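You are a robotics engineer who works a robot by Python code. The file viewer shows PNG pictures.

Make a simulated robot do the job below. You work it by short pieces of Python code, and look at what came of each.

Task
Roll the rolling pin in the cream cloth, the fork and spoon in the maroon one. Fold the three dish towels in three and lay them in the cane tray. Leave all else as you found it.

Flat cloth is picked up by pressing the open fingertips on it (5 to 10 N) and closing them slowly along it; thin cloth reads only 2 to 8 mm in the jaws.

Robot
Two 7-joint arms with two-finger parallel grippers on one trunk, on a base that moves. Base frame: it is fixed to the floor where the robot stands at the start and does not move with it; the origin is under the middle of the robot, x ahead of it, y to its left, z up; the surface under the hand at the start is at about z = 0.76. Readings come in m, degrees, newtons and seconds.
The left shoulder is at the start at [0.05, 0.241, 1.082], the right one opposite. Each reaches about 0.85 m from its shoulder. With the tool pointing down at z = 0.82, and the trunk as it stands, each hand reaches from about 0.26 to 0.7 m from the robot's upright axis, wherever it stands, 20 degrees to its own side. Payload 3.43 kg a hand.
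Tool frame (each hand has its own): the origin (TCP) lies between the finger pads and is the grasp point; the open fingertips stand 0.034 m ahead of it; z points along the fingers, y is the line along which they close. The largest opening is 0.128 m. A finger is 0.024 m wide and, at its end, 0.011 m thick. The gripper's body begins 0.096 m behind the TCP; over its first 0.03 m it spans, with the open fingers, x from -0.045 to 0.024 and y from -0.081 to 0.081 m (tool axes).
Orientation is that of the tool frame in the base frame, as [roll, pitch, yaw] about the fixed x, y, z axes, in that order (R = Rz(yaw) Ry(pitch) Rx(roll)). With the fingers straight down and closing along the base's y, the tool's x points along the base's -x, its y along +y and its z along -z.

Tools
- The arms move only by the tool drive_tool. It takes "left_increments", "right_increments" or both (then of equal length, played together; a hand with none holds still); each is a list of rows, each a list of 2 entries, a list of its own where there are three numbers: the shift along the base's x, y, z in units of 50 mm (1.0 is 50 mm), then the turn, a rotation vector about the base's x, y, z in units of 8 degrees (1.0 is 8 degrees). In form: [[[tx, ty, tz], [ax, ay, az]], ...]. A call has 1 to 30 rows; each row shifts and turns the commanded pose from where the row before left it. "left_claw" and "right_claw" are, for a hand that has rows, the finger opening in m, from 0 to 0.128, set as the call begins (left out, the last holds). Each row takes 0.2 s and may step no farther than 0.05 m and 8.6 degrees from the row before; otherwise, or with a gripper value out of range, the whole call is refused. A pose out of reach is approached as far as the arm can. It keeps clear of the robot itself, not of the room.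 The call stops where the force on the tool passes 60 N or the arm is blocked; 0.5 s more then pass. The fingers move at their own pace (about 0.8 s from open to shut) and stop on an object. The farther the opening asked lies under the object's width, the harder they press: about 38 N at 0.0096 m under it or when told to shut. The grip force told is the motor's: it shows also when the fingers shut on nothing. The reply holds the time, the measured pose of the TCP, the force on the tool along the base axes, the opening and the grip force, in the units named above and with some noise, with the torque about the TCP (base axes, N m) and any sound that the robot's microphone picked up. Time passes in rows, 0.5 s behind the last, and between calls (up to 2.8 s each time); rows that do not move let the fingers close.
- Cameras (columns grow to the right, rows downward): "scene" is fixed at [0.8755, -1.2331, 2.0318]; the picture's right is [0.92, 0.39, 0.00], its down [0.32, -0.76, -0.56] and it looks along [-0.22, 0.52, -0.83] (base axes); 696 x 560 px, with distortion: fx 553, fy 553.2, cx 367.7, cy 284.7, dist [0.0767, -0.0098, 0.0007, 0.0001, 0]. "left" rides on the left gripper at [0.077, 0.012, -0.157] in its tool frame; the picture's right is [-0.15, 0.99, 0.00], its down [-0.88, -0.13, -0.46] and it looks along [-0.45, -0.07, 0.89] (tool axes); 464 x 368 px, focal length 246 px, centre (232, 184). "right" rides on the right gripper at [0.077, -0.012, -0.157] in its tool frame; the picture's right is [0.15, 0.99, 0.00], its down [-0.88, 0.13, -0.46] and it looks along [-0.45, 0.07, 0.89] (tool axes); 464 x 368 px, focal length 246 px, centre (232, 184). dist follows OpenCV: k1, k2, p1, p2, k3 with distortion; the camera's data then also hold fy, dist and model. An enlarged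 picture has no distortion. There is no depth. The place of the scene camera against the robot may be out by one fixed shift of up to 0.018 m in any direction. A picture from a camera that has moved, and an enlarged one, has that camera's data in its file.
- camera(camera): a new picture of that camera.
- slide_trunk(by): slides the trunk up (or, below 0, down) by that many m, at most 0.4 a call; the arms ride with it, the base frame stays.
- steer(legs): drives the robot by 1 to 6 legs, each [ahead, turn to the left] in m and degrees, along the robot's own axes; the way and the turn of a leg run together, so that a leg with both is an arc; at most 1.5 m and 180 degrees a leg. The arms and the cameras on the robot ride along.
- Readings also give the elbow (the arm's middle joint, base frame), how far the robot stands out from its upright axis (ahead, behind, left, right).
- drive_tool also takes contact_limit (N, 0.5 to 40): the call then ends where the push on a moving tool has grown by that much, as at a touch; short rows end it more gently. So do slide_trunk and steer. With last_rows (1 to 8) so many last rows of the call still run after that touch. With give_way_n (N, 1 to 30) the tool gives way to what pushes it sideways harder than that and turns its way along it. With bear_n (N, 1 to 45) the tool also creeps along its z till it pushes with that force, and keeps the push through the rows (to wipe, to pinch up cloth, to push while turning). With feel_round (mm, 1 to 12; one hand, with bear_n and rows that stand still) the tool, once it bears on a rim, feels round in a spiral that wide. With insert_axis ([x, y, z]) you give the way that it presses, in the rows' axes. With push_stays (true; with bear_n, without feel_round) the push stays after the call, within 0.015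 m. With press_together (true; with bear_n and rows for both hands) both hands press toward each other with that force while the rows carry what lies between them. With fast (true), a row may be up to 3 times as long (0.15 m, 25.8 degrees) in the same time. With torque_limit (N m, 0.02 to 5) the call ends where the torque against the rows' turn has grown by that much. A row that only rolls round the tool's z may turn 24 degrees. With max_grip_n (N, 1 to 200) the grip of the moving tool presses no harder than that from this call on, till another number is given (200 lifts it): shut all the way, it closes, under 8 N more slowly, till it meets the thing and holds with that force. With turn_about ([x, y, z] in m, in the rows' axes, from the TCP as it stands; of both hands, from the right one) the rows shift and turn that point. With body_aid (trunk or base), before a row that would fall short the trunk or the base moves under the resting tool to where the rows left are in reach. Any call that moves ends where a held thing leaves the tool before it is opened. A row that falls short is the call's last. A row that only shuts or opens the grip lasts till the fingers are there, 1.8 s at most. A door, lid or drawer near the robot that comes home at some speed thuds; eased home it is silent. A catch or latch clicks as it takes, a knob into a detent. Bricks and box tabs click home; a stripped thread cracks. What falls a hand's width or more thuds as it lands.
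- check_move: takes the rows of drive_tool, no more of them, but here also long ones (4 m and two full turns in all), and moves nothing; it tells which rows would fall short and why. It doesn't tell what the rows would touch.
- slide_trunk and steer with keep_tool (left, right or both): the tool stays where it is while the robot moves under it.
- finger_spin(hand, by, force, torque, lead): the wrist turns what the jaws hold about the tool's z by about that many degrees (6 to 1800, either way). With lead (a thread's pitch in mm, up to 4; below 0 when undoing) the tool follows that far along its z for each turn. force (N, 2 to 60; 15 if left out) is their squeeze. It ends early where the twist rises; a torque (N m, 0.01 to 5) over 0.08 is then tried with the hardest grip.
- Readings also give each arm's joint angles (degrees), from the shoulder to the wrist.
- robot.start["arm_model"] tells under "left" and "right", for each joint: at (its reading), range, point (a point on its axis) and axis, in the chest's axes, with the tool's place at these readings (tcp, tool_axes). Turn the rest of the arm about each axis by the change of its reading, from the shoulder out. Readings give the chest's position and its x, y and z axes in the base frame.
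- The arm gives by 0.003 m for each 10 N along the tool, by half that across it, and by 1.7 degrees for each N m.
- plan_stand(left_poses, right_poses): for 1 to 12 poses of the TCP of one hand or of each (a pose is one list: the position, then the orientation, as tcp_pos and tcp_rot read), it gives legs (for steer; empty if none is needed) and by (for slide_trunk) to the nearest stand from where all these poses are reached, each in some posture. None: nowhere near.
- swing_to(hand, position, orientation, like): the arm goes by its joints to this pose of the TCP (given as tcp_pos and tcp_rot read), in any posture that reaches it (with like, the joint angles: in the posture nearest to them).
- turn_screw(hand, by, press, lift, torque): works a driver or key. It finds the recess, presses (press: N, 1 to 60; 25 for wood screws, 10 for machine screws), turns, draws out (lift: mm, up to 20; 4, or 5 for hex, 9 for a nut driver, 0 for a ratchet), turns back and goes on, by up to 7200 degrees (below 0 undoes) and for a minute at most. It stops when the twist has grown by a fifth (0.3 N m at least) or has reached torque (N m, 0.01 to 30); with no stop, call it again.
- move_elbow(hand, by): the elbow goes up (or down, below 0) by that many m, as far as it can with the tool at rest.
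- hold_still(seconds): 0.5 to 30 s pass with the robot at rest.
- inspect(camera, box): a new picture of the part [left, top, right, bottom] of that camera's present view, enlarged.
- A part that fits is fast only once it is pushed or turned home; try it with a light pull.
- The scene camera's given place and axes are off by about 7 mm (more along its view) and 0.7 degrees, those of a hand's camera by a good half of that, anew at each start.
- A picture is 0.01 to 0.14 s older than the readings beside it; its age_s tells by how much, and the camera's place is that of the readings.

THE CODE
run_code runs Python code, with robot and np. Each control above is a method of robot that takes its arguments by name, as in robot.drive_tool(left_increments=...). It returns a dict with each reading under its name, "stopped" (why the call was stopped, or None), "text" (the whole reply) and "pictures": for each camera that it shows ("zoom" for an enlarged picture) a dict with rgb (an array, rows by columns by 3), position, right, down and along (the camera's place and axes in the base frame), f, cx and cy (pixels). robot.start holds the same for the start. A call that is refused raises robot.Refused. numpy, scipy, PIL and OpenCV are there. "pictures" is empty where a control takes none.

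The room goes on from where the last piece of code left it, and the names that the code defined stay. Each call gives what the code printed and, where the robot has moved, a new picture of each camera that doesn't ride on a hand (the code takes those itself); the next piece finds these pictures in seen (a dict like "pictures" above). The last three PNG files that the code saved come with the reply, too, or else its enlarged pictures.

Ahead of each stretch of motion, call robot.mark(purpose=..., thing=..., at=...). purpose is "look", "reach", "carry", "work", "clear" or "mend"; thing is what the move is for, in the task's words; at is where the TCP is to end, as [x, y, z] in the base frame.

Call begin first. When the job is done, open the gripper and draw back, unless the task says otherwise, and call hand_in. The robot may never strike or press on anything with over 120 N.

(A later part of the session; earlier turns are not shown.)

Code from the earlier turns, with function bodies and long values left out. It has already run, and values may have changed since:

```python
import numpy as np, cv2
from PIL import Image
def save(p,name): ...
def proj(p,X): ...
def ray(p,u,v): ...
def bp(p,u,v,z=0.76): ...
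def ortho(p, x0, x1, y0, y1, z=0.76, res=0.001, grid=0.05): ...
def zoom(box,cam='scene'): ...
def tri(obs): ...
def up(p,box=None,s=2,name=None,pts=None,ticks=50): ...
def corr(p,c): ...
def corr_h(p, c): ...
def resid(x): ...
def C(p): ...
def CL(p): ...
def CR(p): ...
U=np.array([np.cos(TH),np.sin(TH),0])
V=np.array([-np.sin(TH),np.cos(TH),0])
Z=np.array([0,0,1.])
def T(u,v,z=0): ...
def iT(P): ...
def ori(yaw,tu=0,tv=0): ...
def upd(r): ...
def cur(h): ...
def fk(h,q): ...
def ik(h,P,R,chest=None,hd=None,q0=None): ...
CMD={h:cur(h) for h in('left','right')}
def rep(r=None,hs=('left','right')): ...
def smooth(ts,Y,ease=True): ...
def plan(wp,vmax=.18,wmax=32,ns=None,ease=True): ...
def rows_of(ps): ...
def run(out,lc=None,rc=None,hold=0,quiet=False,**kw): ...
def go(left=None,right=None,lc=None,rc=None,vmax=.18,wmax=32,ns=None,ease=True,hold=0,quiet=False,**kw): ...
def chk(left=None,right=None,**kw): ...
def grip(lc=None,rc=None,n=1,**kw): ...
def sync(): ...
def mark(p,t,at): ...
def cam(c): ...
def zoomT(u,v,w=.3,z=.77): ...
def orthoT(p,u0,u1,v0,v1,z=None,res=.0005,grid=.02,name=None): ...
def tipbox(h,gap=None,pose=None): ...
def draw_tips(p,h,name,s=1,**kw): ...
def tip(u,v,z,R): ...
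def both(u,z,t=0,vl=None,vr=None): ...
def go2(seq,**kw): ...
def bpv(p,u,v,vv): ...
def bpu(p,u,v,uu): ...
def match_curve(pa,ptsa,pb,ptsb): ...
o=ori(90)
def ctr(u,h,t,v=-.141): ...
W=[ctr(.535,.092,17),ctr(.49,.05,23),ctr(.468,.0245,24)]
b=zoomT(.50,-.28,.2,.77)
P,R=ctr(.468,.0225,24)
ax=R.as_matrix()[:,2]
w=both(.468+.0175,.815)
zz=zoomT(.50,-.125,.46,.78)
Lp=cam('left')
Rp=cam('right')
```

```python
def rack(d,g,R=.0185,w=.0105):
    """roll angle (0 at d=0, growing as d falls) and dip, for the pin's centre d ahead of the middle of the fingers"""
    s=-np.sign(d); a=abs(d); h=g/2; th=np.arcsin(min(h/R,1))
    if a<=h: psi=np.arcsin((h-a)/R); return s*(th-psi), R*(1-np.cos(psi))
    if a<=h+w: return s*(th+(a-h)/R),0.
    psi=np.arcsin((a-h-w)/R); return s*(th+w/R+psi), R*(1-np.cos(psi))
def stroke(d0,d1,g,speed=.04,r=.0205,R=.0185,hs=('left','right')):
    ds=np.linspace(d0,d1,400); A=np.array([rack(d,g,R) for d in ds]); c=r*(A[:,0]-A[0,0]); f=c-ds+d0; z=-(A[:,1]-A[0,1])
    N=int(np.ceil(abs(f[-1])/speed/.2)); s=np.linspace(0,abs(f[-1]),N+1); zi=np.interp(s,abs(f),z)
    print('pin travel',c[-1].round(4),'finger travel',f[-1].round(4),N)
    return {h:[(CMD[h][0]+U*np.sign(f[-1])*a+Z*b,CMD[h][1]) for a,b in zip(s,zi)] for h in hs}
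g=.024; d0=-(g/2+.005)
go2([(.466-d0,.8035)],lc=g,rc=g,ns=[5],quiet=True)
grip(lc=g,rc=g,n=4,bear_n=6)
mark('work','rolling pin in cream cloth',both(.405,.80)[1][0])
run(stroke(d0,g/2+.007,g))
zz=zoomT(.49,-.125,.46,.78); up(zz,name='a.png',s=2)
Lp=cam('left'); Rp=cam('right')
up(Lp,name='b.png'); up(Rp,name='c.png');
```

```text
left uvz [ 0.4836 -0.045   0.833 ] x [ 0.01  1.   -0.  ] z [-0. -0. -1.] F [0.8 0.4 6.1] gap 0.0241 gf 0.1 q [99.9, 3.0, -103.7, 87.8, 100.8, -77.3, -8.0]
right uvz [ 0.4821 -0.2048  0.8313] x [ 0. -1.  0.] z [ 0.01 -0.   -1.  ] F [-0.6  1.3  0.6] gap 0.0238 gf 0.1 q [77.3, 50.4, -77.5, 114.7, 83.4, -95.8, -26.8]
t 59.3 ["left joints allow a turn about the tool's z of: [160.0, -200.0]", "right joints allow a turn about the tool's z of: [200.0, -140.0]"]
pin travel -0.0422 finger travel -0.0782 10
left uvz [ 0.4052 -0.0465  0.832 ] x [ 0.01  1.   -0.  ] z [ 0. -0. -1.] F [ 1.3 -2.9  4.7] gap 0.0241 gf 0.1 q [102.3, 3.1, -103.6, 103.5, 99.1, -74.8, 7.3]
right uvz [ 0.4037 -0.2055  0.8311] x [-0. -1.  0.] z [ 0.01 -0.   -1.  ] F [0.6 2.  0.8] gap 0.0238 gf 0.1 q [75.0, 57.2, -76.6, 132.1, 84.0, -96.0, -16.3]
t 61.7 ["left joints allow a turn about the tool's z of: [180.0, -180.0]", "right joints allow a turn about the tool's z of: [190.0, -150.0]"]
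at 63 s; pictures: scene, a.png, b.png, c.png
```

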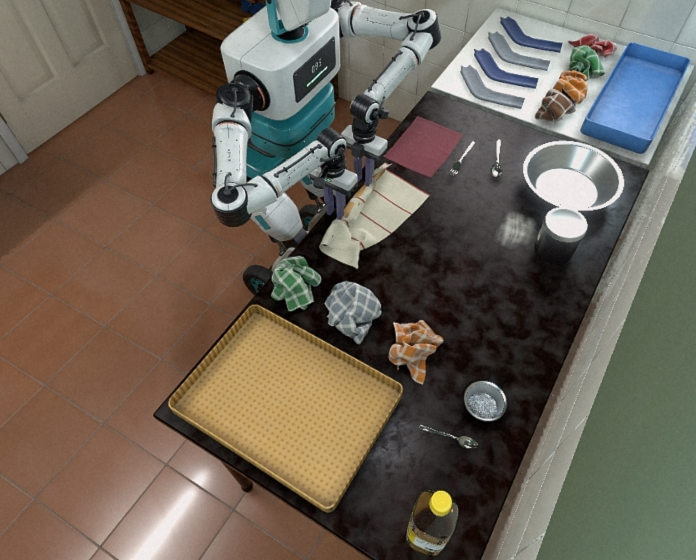

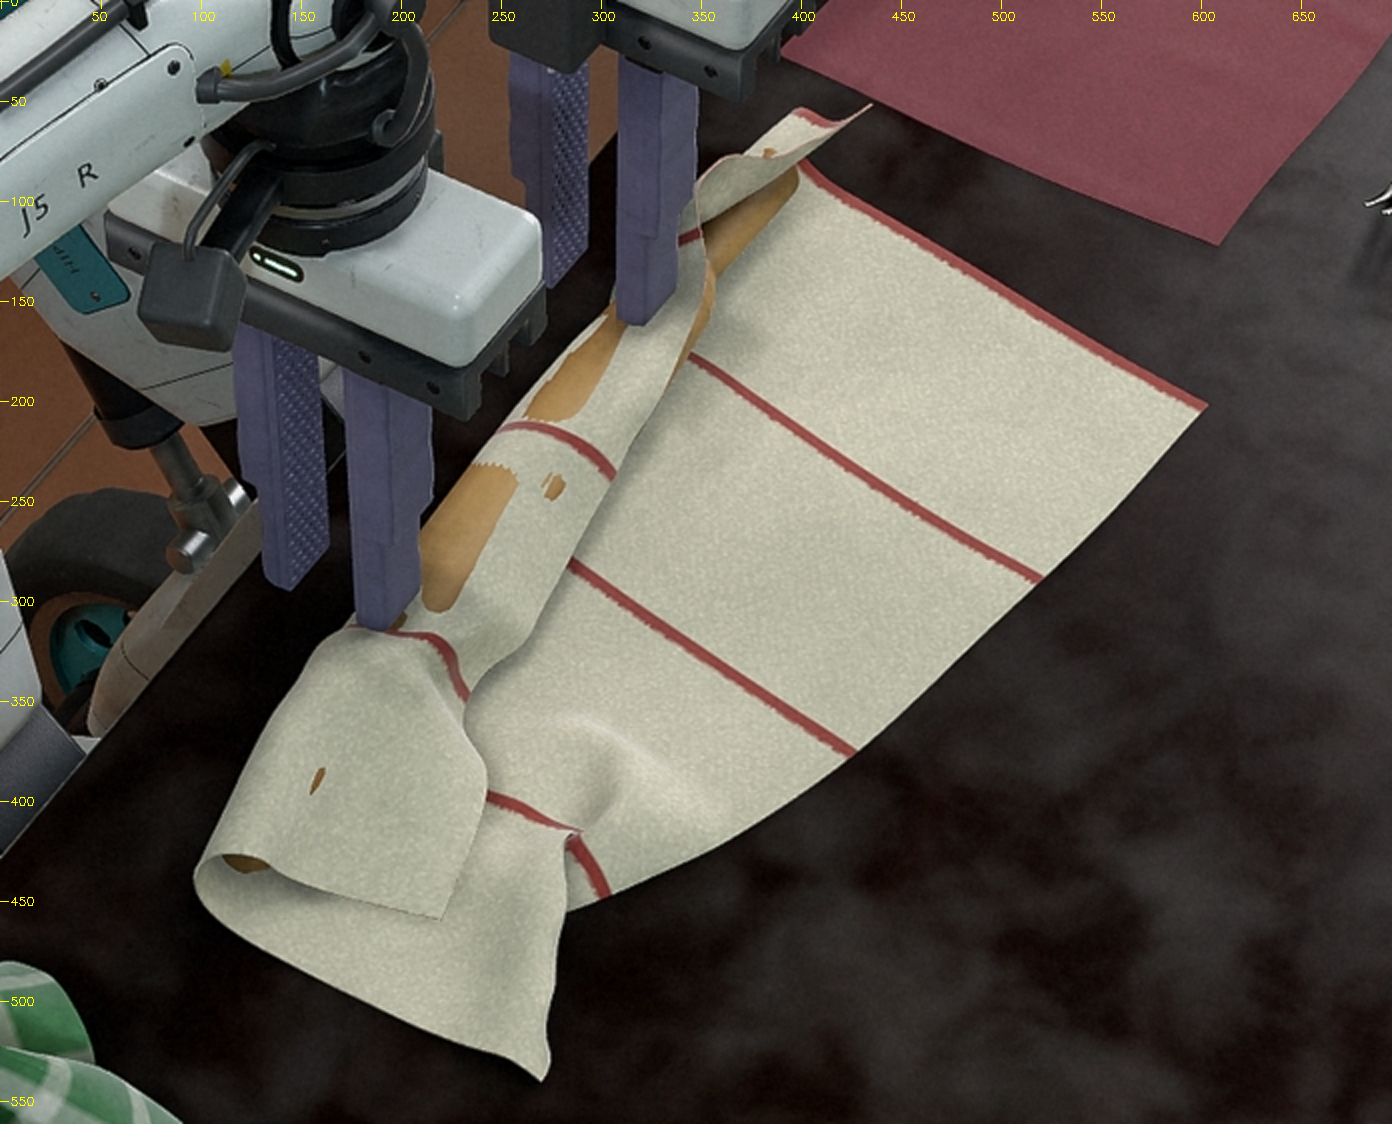

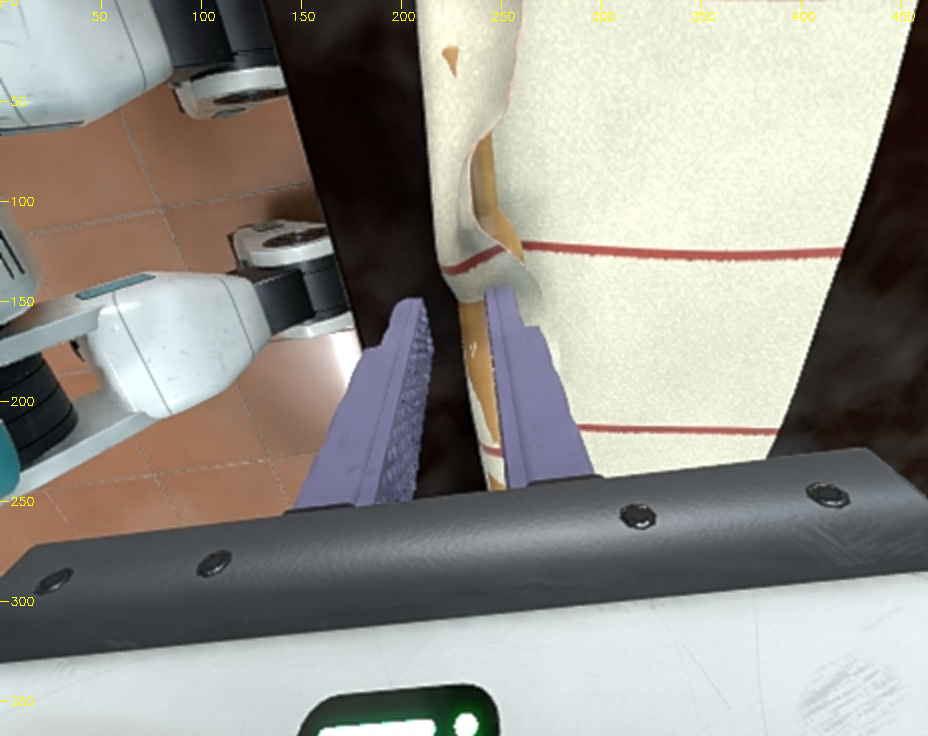

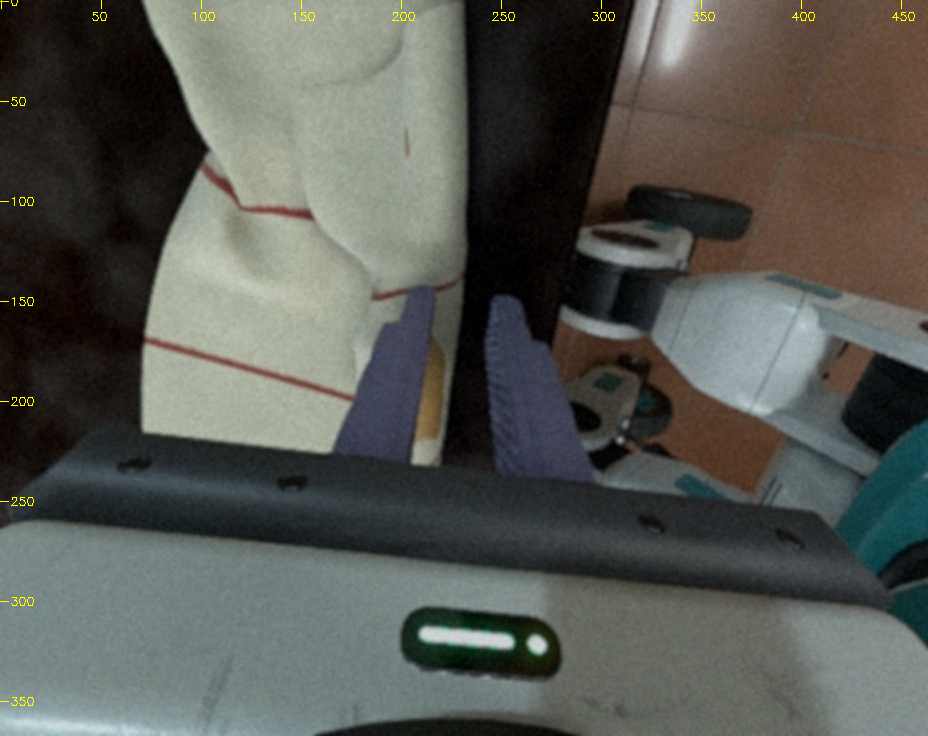

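```python
zz=zoomT(.49,-.28,.3,.77); 
orthoT(C(zz),.38,.64,-.44,-.14,z=.761,name='a.png',res=.0004);
print('peak',iT(tri([(C(zz),*proj(C(zz),bp(C(zoomT(.49,-.125,.46,.78)),288,417,.79))),(CR(Rp),120,103)])[0]))
```

```text
peak [ 0.5064 -0.2297  0.7617]
at 63 s; pictures: a.png
```

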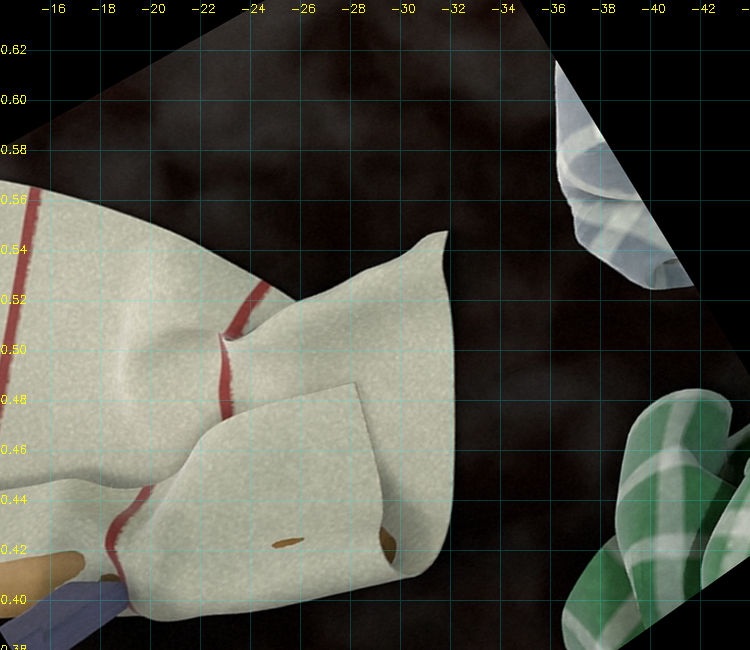

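```python
oR=ori(270)
CMD['right']=cur('right'); Pback=CMD['right'][0].copy()
mark('mend','cream cloth',tip(.512,-.338,.761,oR))
go(right=[(Pback+Z*.02+U*.005,oR),(tip(.505,-.295,.805,oR),oR),(tip(.523,-.306,.7645,oR),oR)],rc=0,vmax=.12,quiet=True); CMD['right']=cur('right')
go(right=[(None,None),(CMD['right'][0]-U*.012-V*.033,None)],ns=[3,6],bear_n=4)
zz=zoomT(.49,-.2,.4,.78); up(zz,name='a.png',s=2);
```

```text
right uvz [ 0.5116 -0.338   0.7955] x [ 0.   -1.   -0.01] z [ 0.    0.01 -1.  ] F [1.  4.  4.5] gap 0.0 gf 10.0 q [72.2, 65.1, -76.8, 103.7, 82.3, -88.6, -52.2]
t 67.1 ["right joints allow a turn about the tool's z of: [220.0, -120.0]"]
at 67 s; pictures: scene, a.png
```

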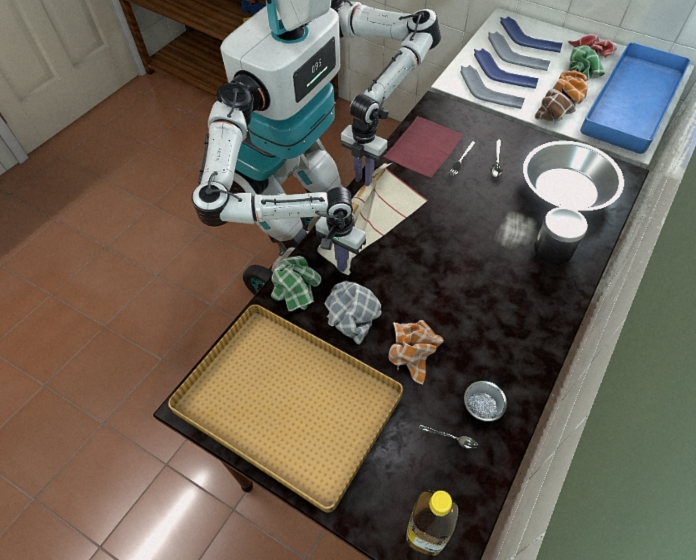

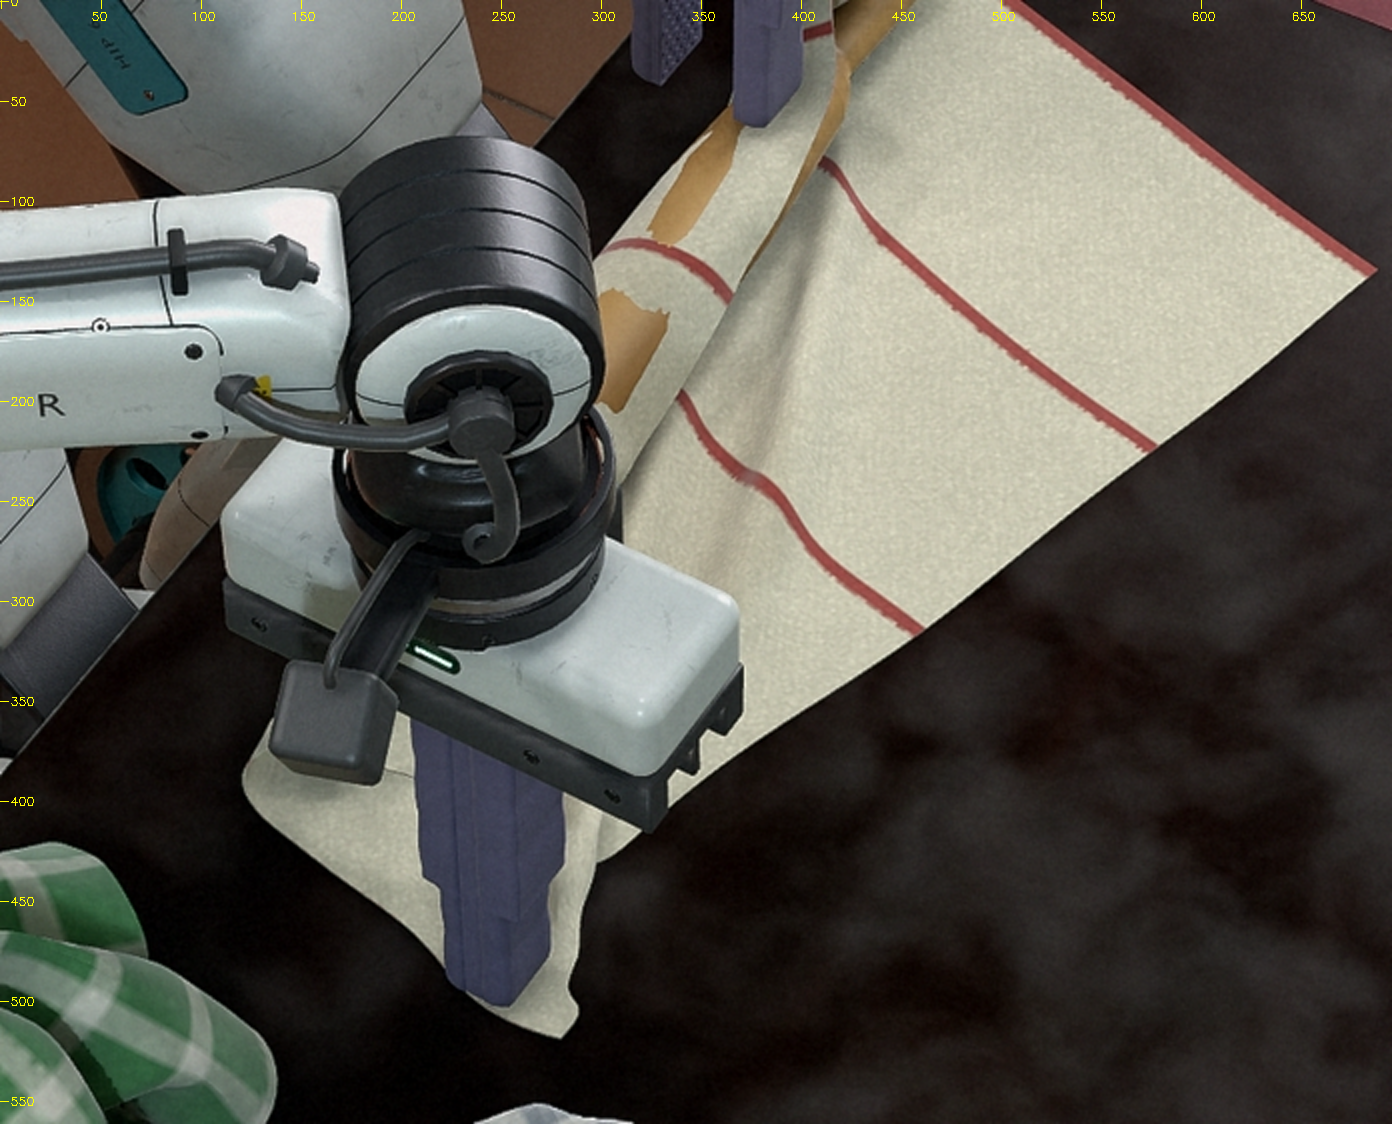

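```python
zz=zoomT(.49,-.14,.5,.78)
orthoT(C(zz),.36,.64,-.40,.14,z=.761,name='a.png',res=.0004);
Rp=cam('right'); up(Rp,name='c.png'); rep()
```

```text
left uvz [ 0.4046 -0.0462  0.8316] x [0.01 1.   0.  ] z [ 0. -0. -1.] F [ 0.7 -2.3  3.2] gap 0.0241 gf 0.1 q [102.3, 3.0, -103.6, 103.4, 99.2, -74.8, 7.3]
right uvz [ 0.5116 -0.338   0.7955] x [ 0.   -1.   -0.01] z [ 0.    0.01 -1.  ] F [1.  4.  4.5] gap 0.0 gf 10.0 q [72.2, 65.1, -76.8, 103.7, 82.3, -88.6, -52.2]
at 67 s; pictures: a.png, c.png
```

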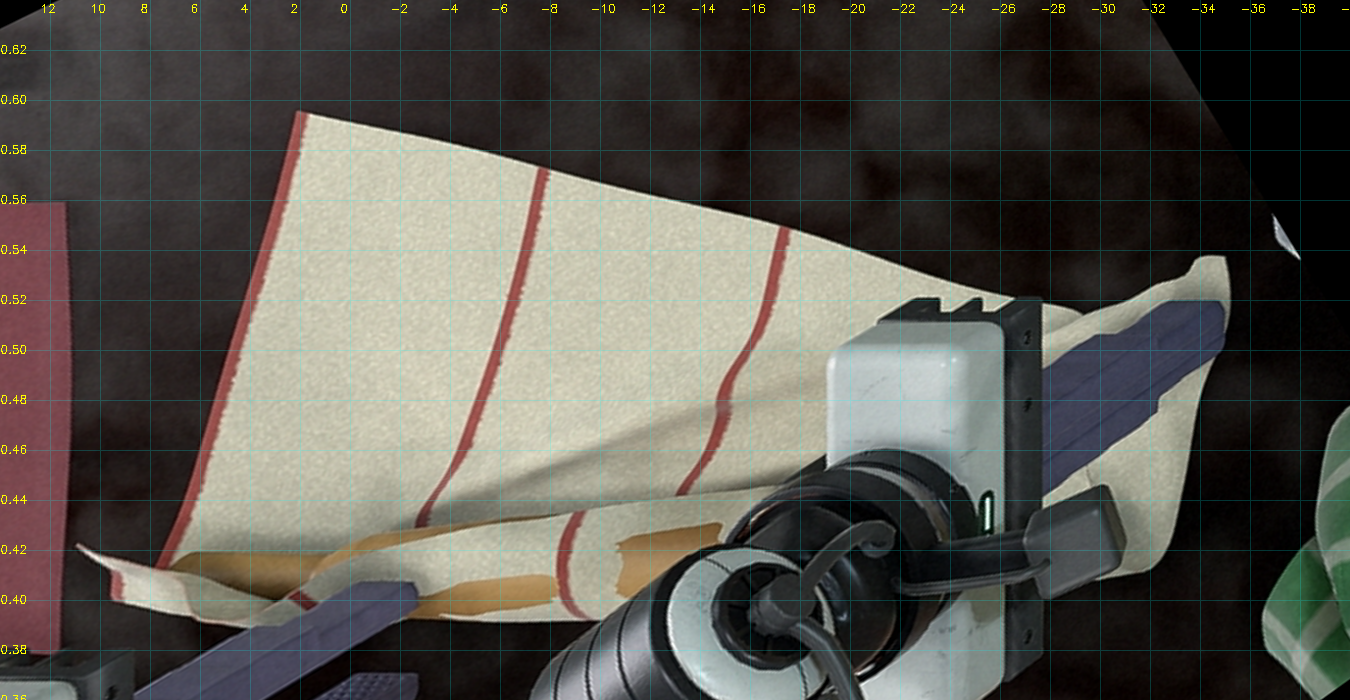

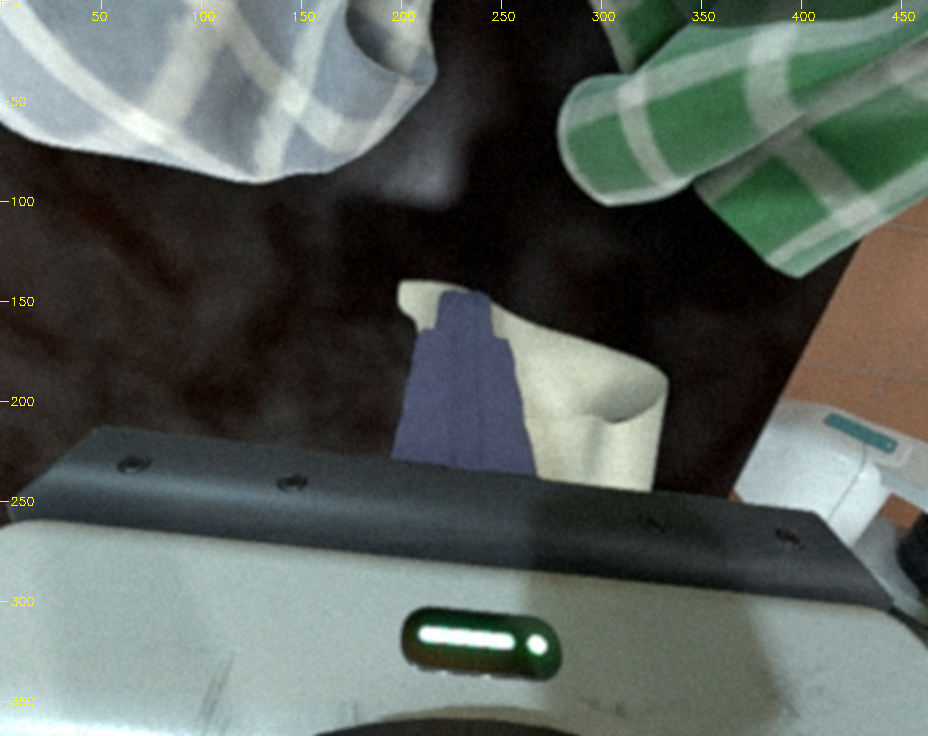

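```python
go(right=[(CMD['right'][0]+U*.05+V*.012,None)],ns=[8],bear_n=3,quiet=True)
P=CMD['right'][0]
mark('reach','rolling pin in cream cloth',both(.405,.81)[1][0])
go(right=[(P+Z*.035-U*.005,oR),(tip(.47,-.25,.83,oR),oR),(tip(.408,-.205,.815,oR),oR)],rc=.0,vmax=.14,quiet=True); CMD['right']=cur('right'); rep()
zz=zoomT(.49,-.14,.5,.78)
orthoT(C(zz),.36,.64,-.40,.14,z=.761,name='a.png',res=.0004);
up(zz,name='b.png',s=2); Rp=cam('right'); 
orthoT(CR(Rp),.36,.62,-.36,-.10,z=.781,name='c.png',res=.0004);
```

```text
left uvz [ 0.4049 -0.0463  0.8312] x [0.01 1.   0.  ] z [ 0. -0. -1.] F [ 0.6 -1.7  2.9] gap 0.0241 gf 0.1 q [102.2, 3.0, -103.6, 103.4, 99.3, -74.8, 7.3]
right uvz [ 0.4078 -0.2051  0.8474] x [ 0. -1.  0.] z [ 0.01 -0.   -1.  ] F [ 0.9 -0.2 -0.4] gap 0.0 gf 9.6 q [76.3, 56.6, -74.4, 131.2, 86.8, -98.2, -16.6]
at 72 s; pictures: scene, a.png, b.png, c.png
```

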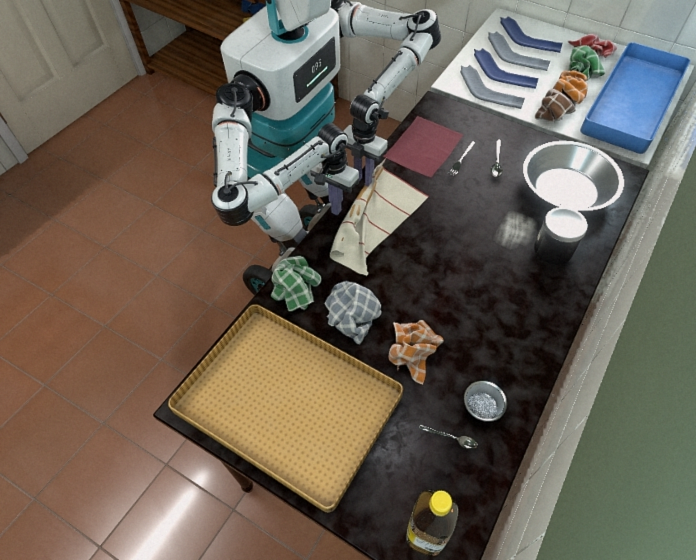

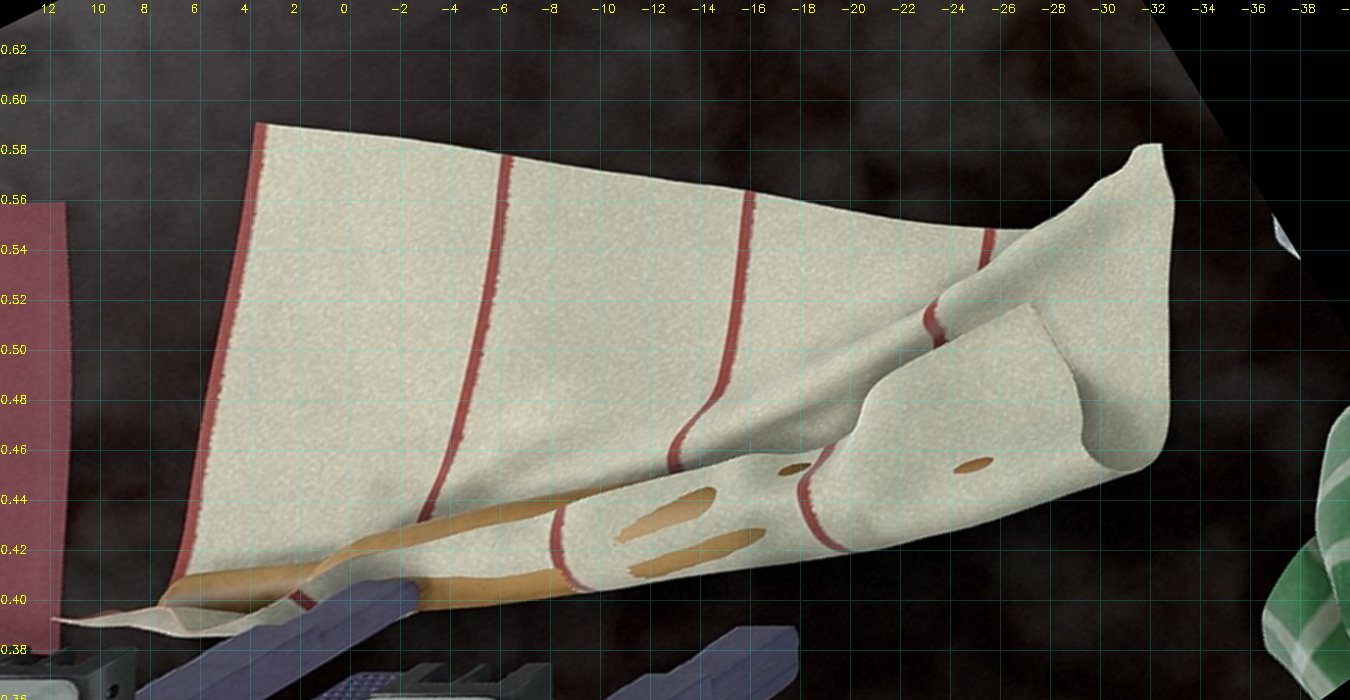

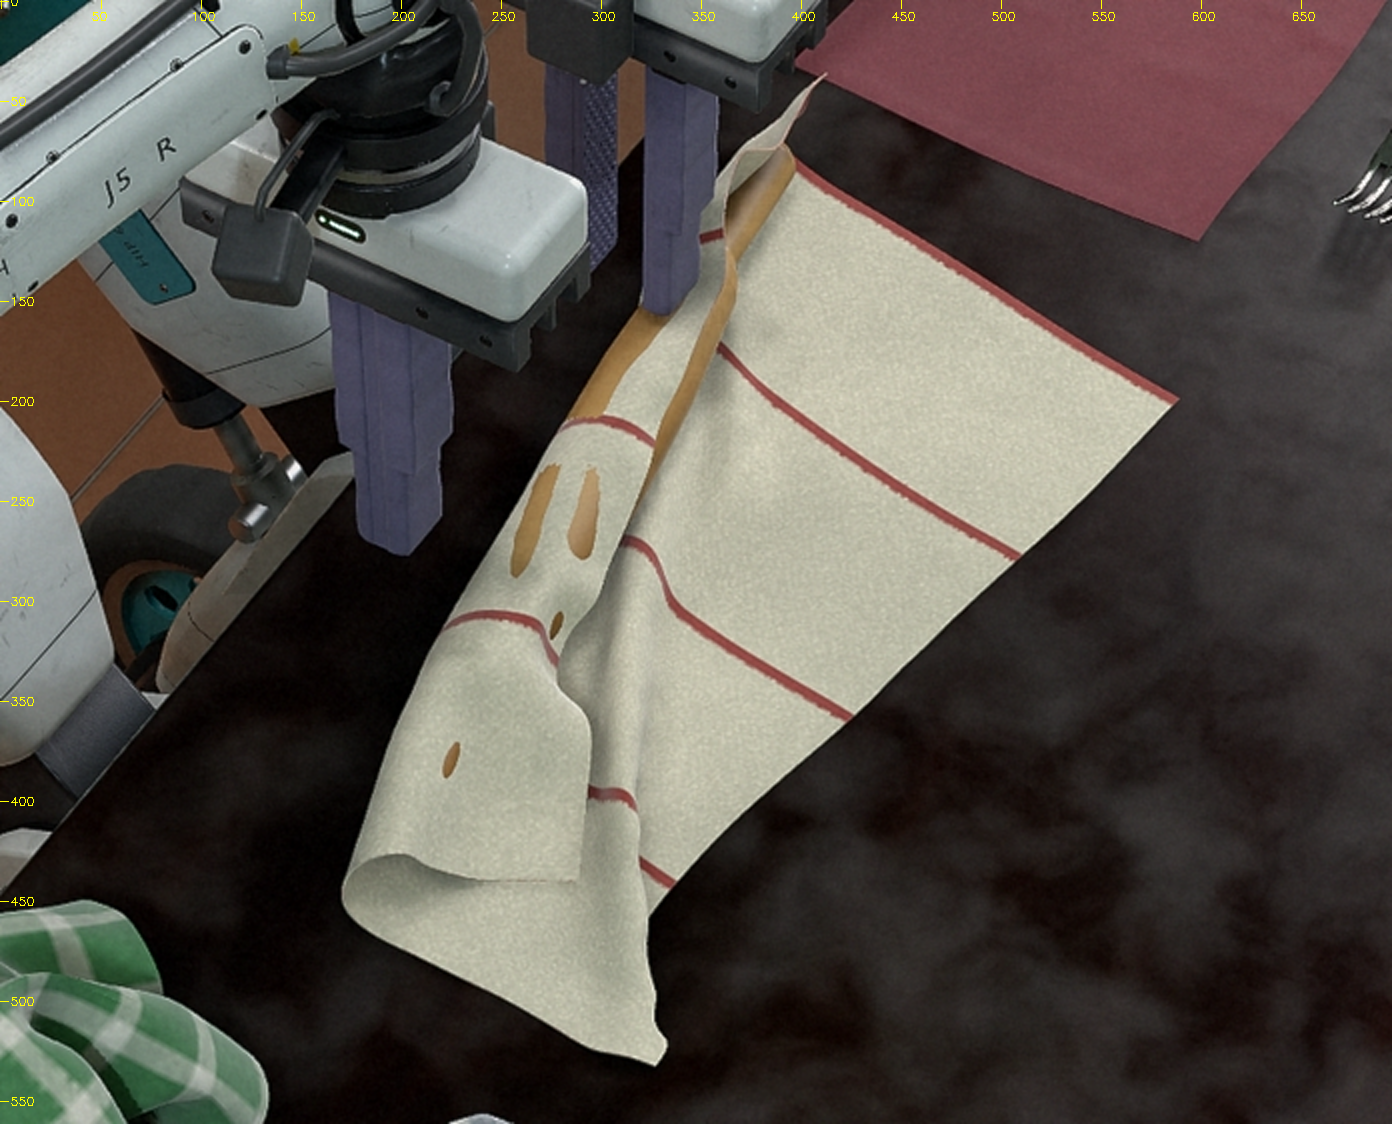

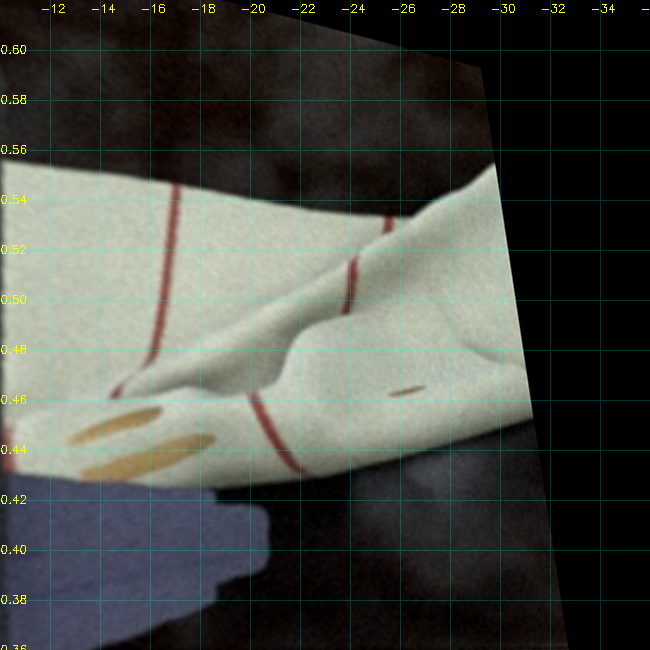

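```python
g=.024
go(right=[(tip(.435,-.205,.8005,oR),oR)],rc=g,ns=[5],quiet=True)
CMD['right']=cur('right'); CMD['left']=(cur('left')[0],ori(90))
grip(lc=g,rc=g,n=4,bear_n=6)
mark('work','rolling pin in cream cloth',both(.51,.80)[1][0])
st=stroke(.018,-(g/2+.0105+.003),g)
n=len(st['left'])
for h,s in(('left',1),('right',-1)):
    st[h]=[(P+U*s*.017*i/(n-1),R) for i,(P,R) in enumerate(st[h])]
run(st)
zz=zoomT(.51,-.14,.48,.78); up(zz,name='a.png',s=2)
Lp=cam('left'); Rp=cam('right')
up(Lp,name='b.png'); up(Rp,name='c.png');
```

```text
left uvz [ 0.4048 -0.0464  0.831 ] x [0.01 1.   0.  ] z [ 0. -0. -1.] F [ 0.6 -2.3  6.1] gap 0.0241 gf 0.1 q [102.2, 3.0, -103.6, 103.4, 99.0, -74.8, 7.3]
right uvz [ 0.4349 -0.2047  0.8328] x [ 0. -1. -0.] z [ 0.  0. -1.] F [-1.9  1.9  5.4] gap 0.0241 gf 0.0 q [74.8, 54.7, -75.3, 125.2, 84.0, -96.5, -21.0]
t 73.8 ["left joints allow a turn about the tool's z of: [180.0, -180.0]", "right joints allow a turn about the tool's z of: [190.0, -150.0]"]
pin travel 0.0506 finger travel 0.0941 12
left uvz [ 0.5159 -0.0442  0.8304] x [0.01 1.   0.  ] z [-0.01  0.   -1.  ] F [-1.7  1.   4.5] gap 0.0241 gf 0.7 q [98.3, 1.4, -103.6, 79.4, 101.2, -78.9, -14.6]
right uvz [ 0.5129 -0.2048  0.8329] x [ 0. -1. -0.] z [-0.  0. -1.] F [-2.8  1.8  5.5] gap 0.0241 gf 0.2 q [76.4, 47.1, -75.2, 106.9, 82.8, -97.1, -31.8]
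t 76.6 ["left joints allow a turn about the tool's z of: [150.0, -190.0]", "right joints allow a turn about the tool's z of: [200.0, -140.0]"]
at 78 s; pictures: scene, a.png, b.png, c.png
```

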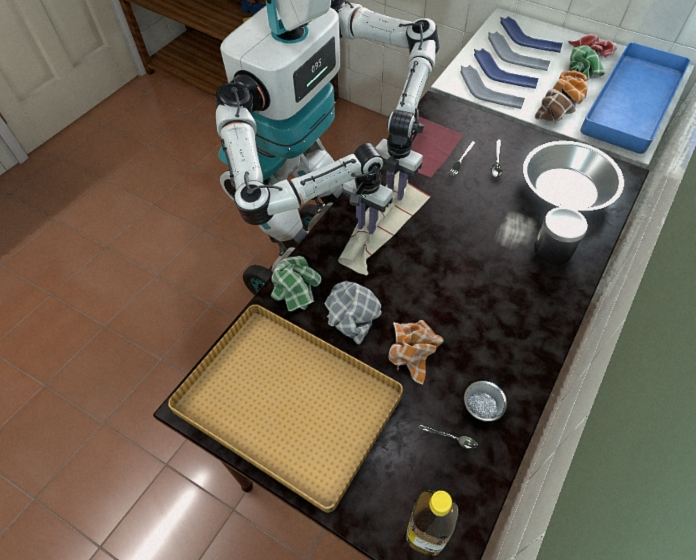

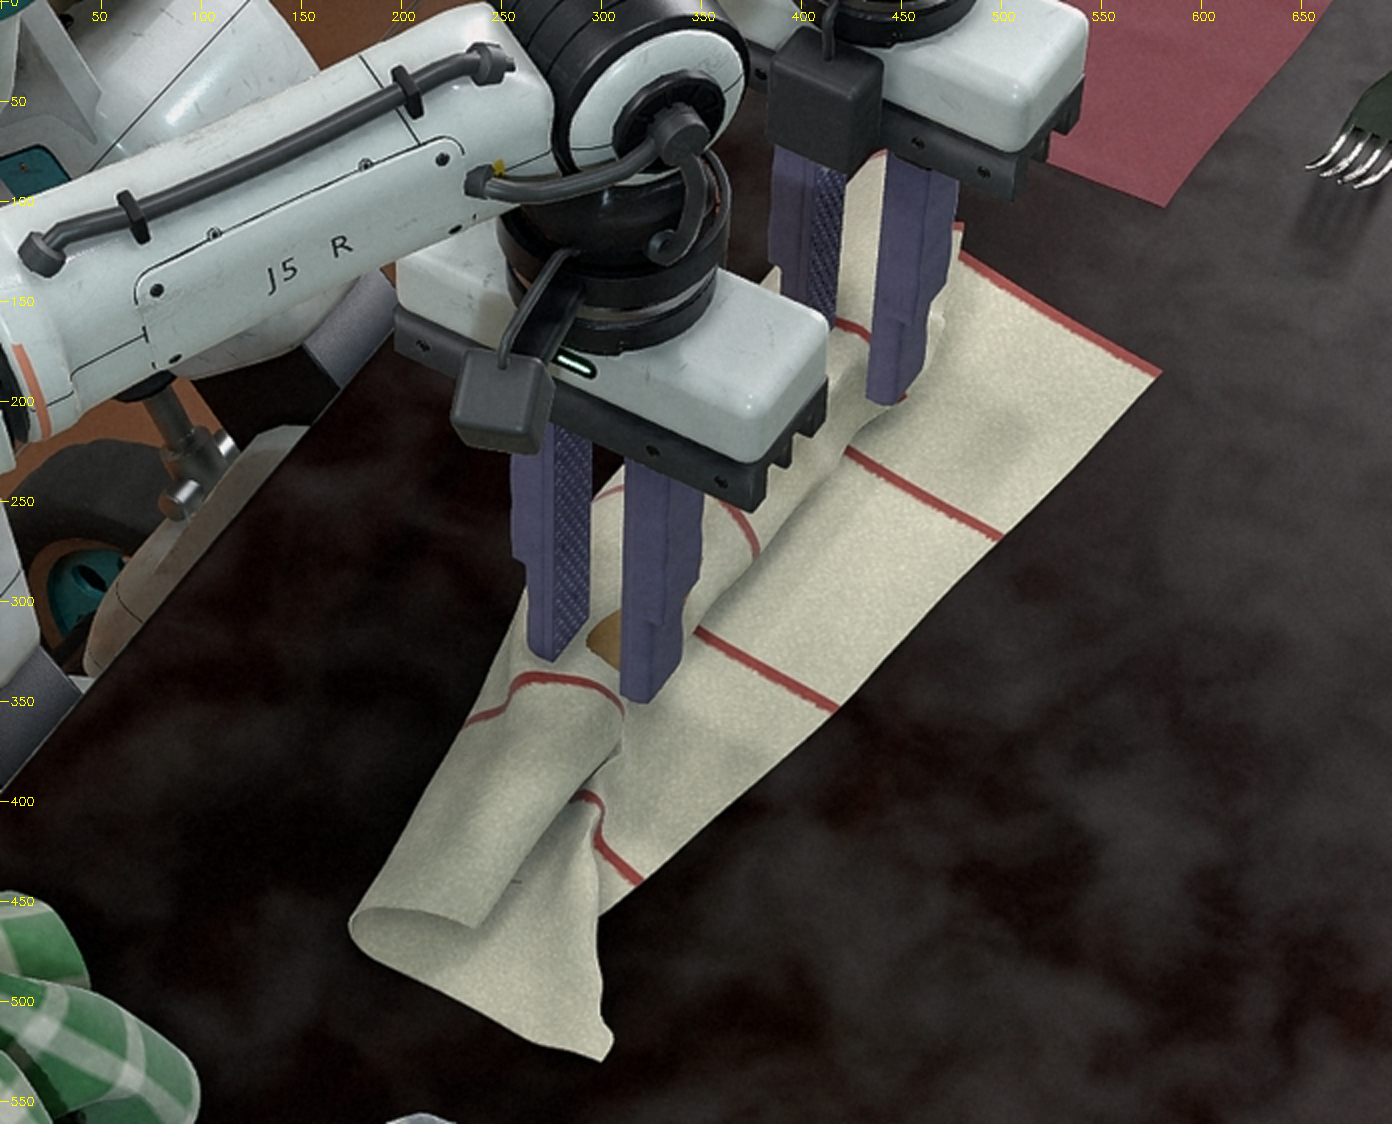

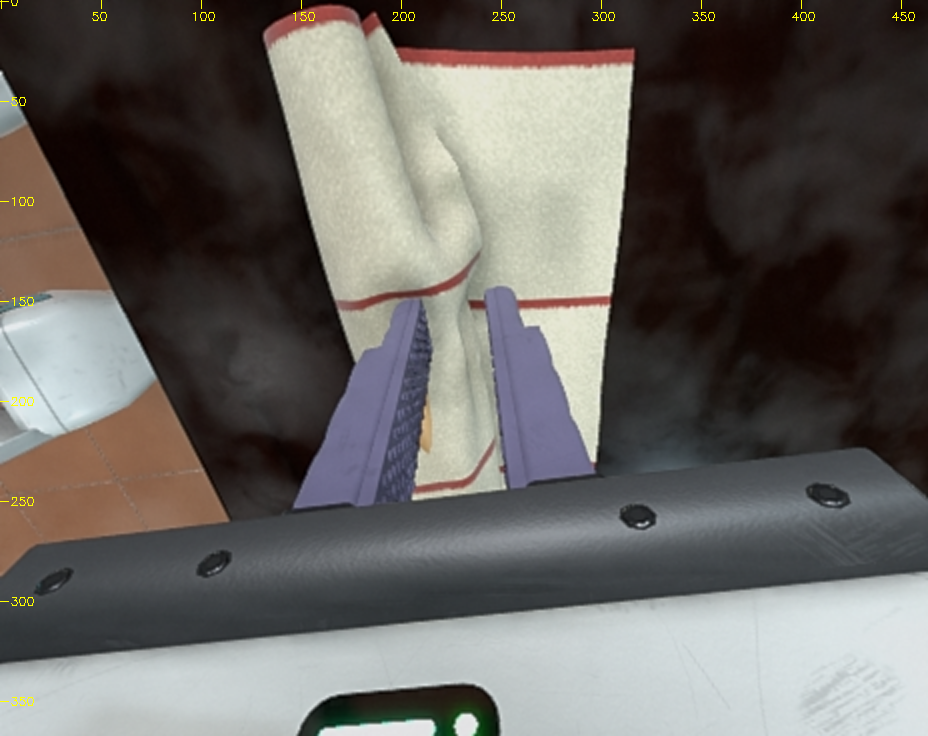

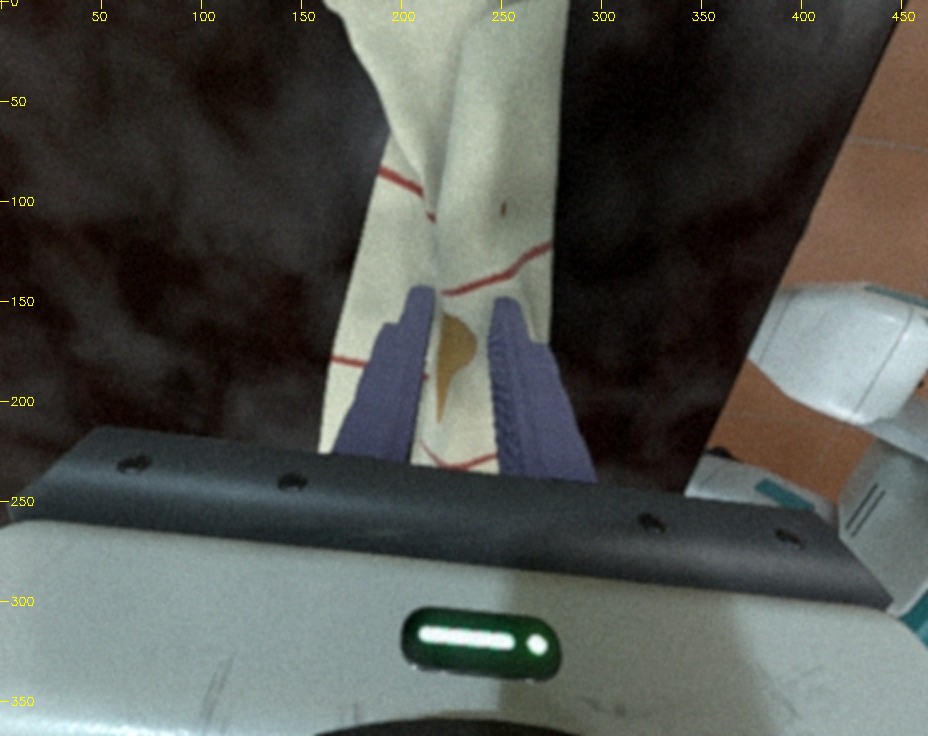

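```python
def pinviews(u0=.42,u1=.68,z=.785):
    Lp=cam('left'); Rp=cam('right')
    a=orthoT(CL(Lp),u0,u1,-.125,.10,z=z,res=.0004); b=orthoT(CR(Rp),u0,u1,-.37,-.125,z=z,res=.0004)
    Image.fromarray(np.hstack([a,b])).save('a.png')
go2([(.512,.813),(.474,.811)],vmax=.08,quiet=True); sync(); rep()
pinviews()
zz=zoomT(.51,-.14,.48,.78); orthoT(C(zz),.42,.68,-.37,.10,z=.785,name='b.png',res=.0004);
```

```text
left uvz [ 0.4746 -0.0427  0.8426] x [0. 1. 0.] z [ 0.  0. -1.] F [ 0.2  1.1 -1.2] gap 0.0241 gf 0.0 q [101.4, 3.6, -103.2, 90.2, 101.6, -77.9, -6.2]
right uvz [ 0.475  -0.2057  0.8423] x [ 0.   -1.    0.01] z [ 0.   -0.01 -1.  ] F [ 0.5 -0.7  0.4] gap 0.0241 gf 0.0 q [76.2, 50.7, -74.2, 116.3, 84.2, -98.5, -26.0]
at 82 s; pictures: scene, a.png, b.png
```

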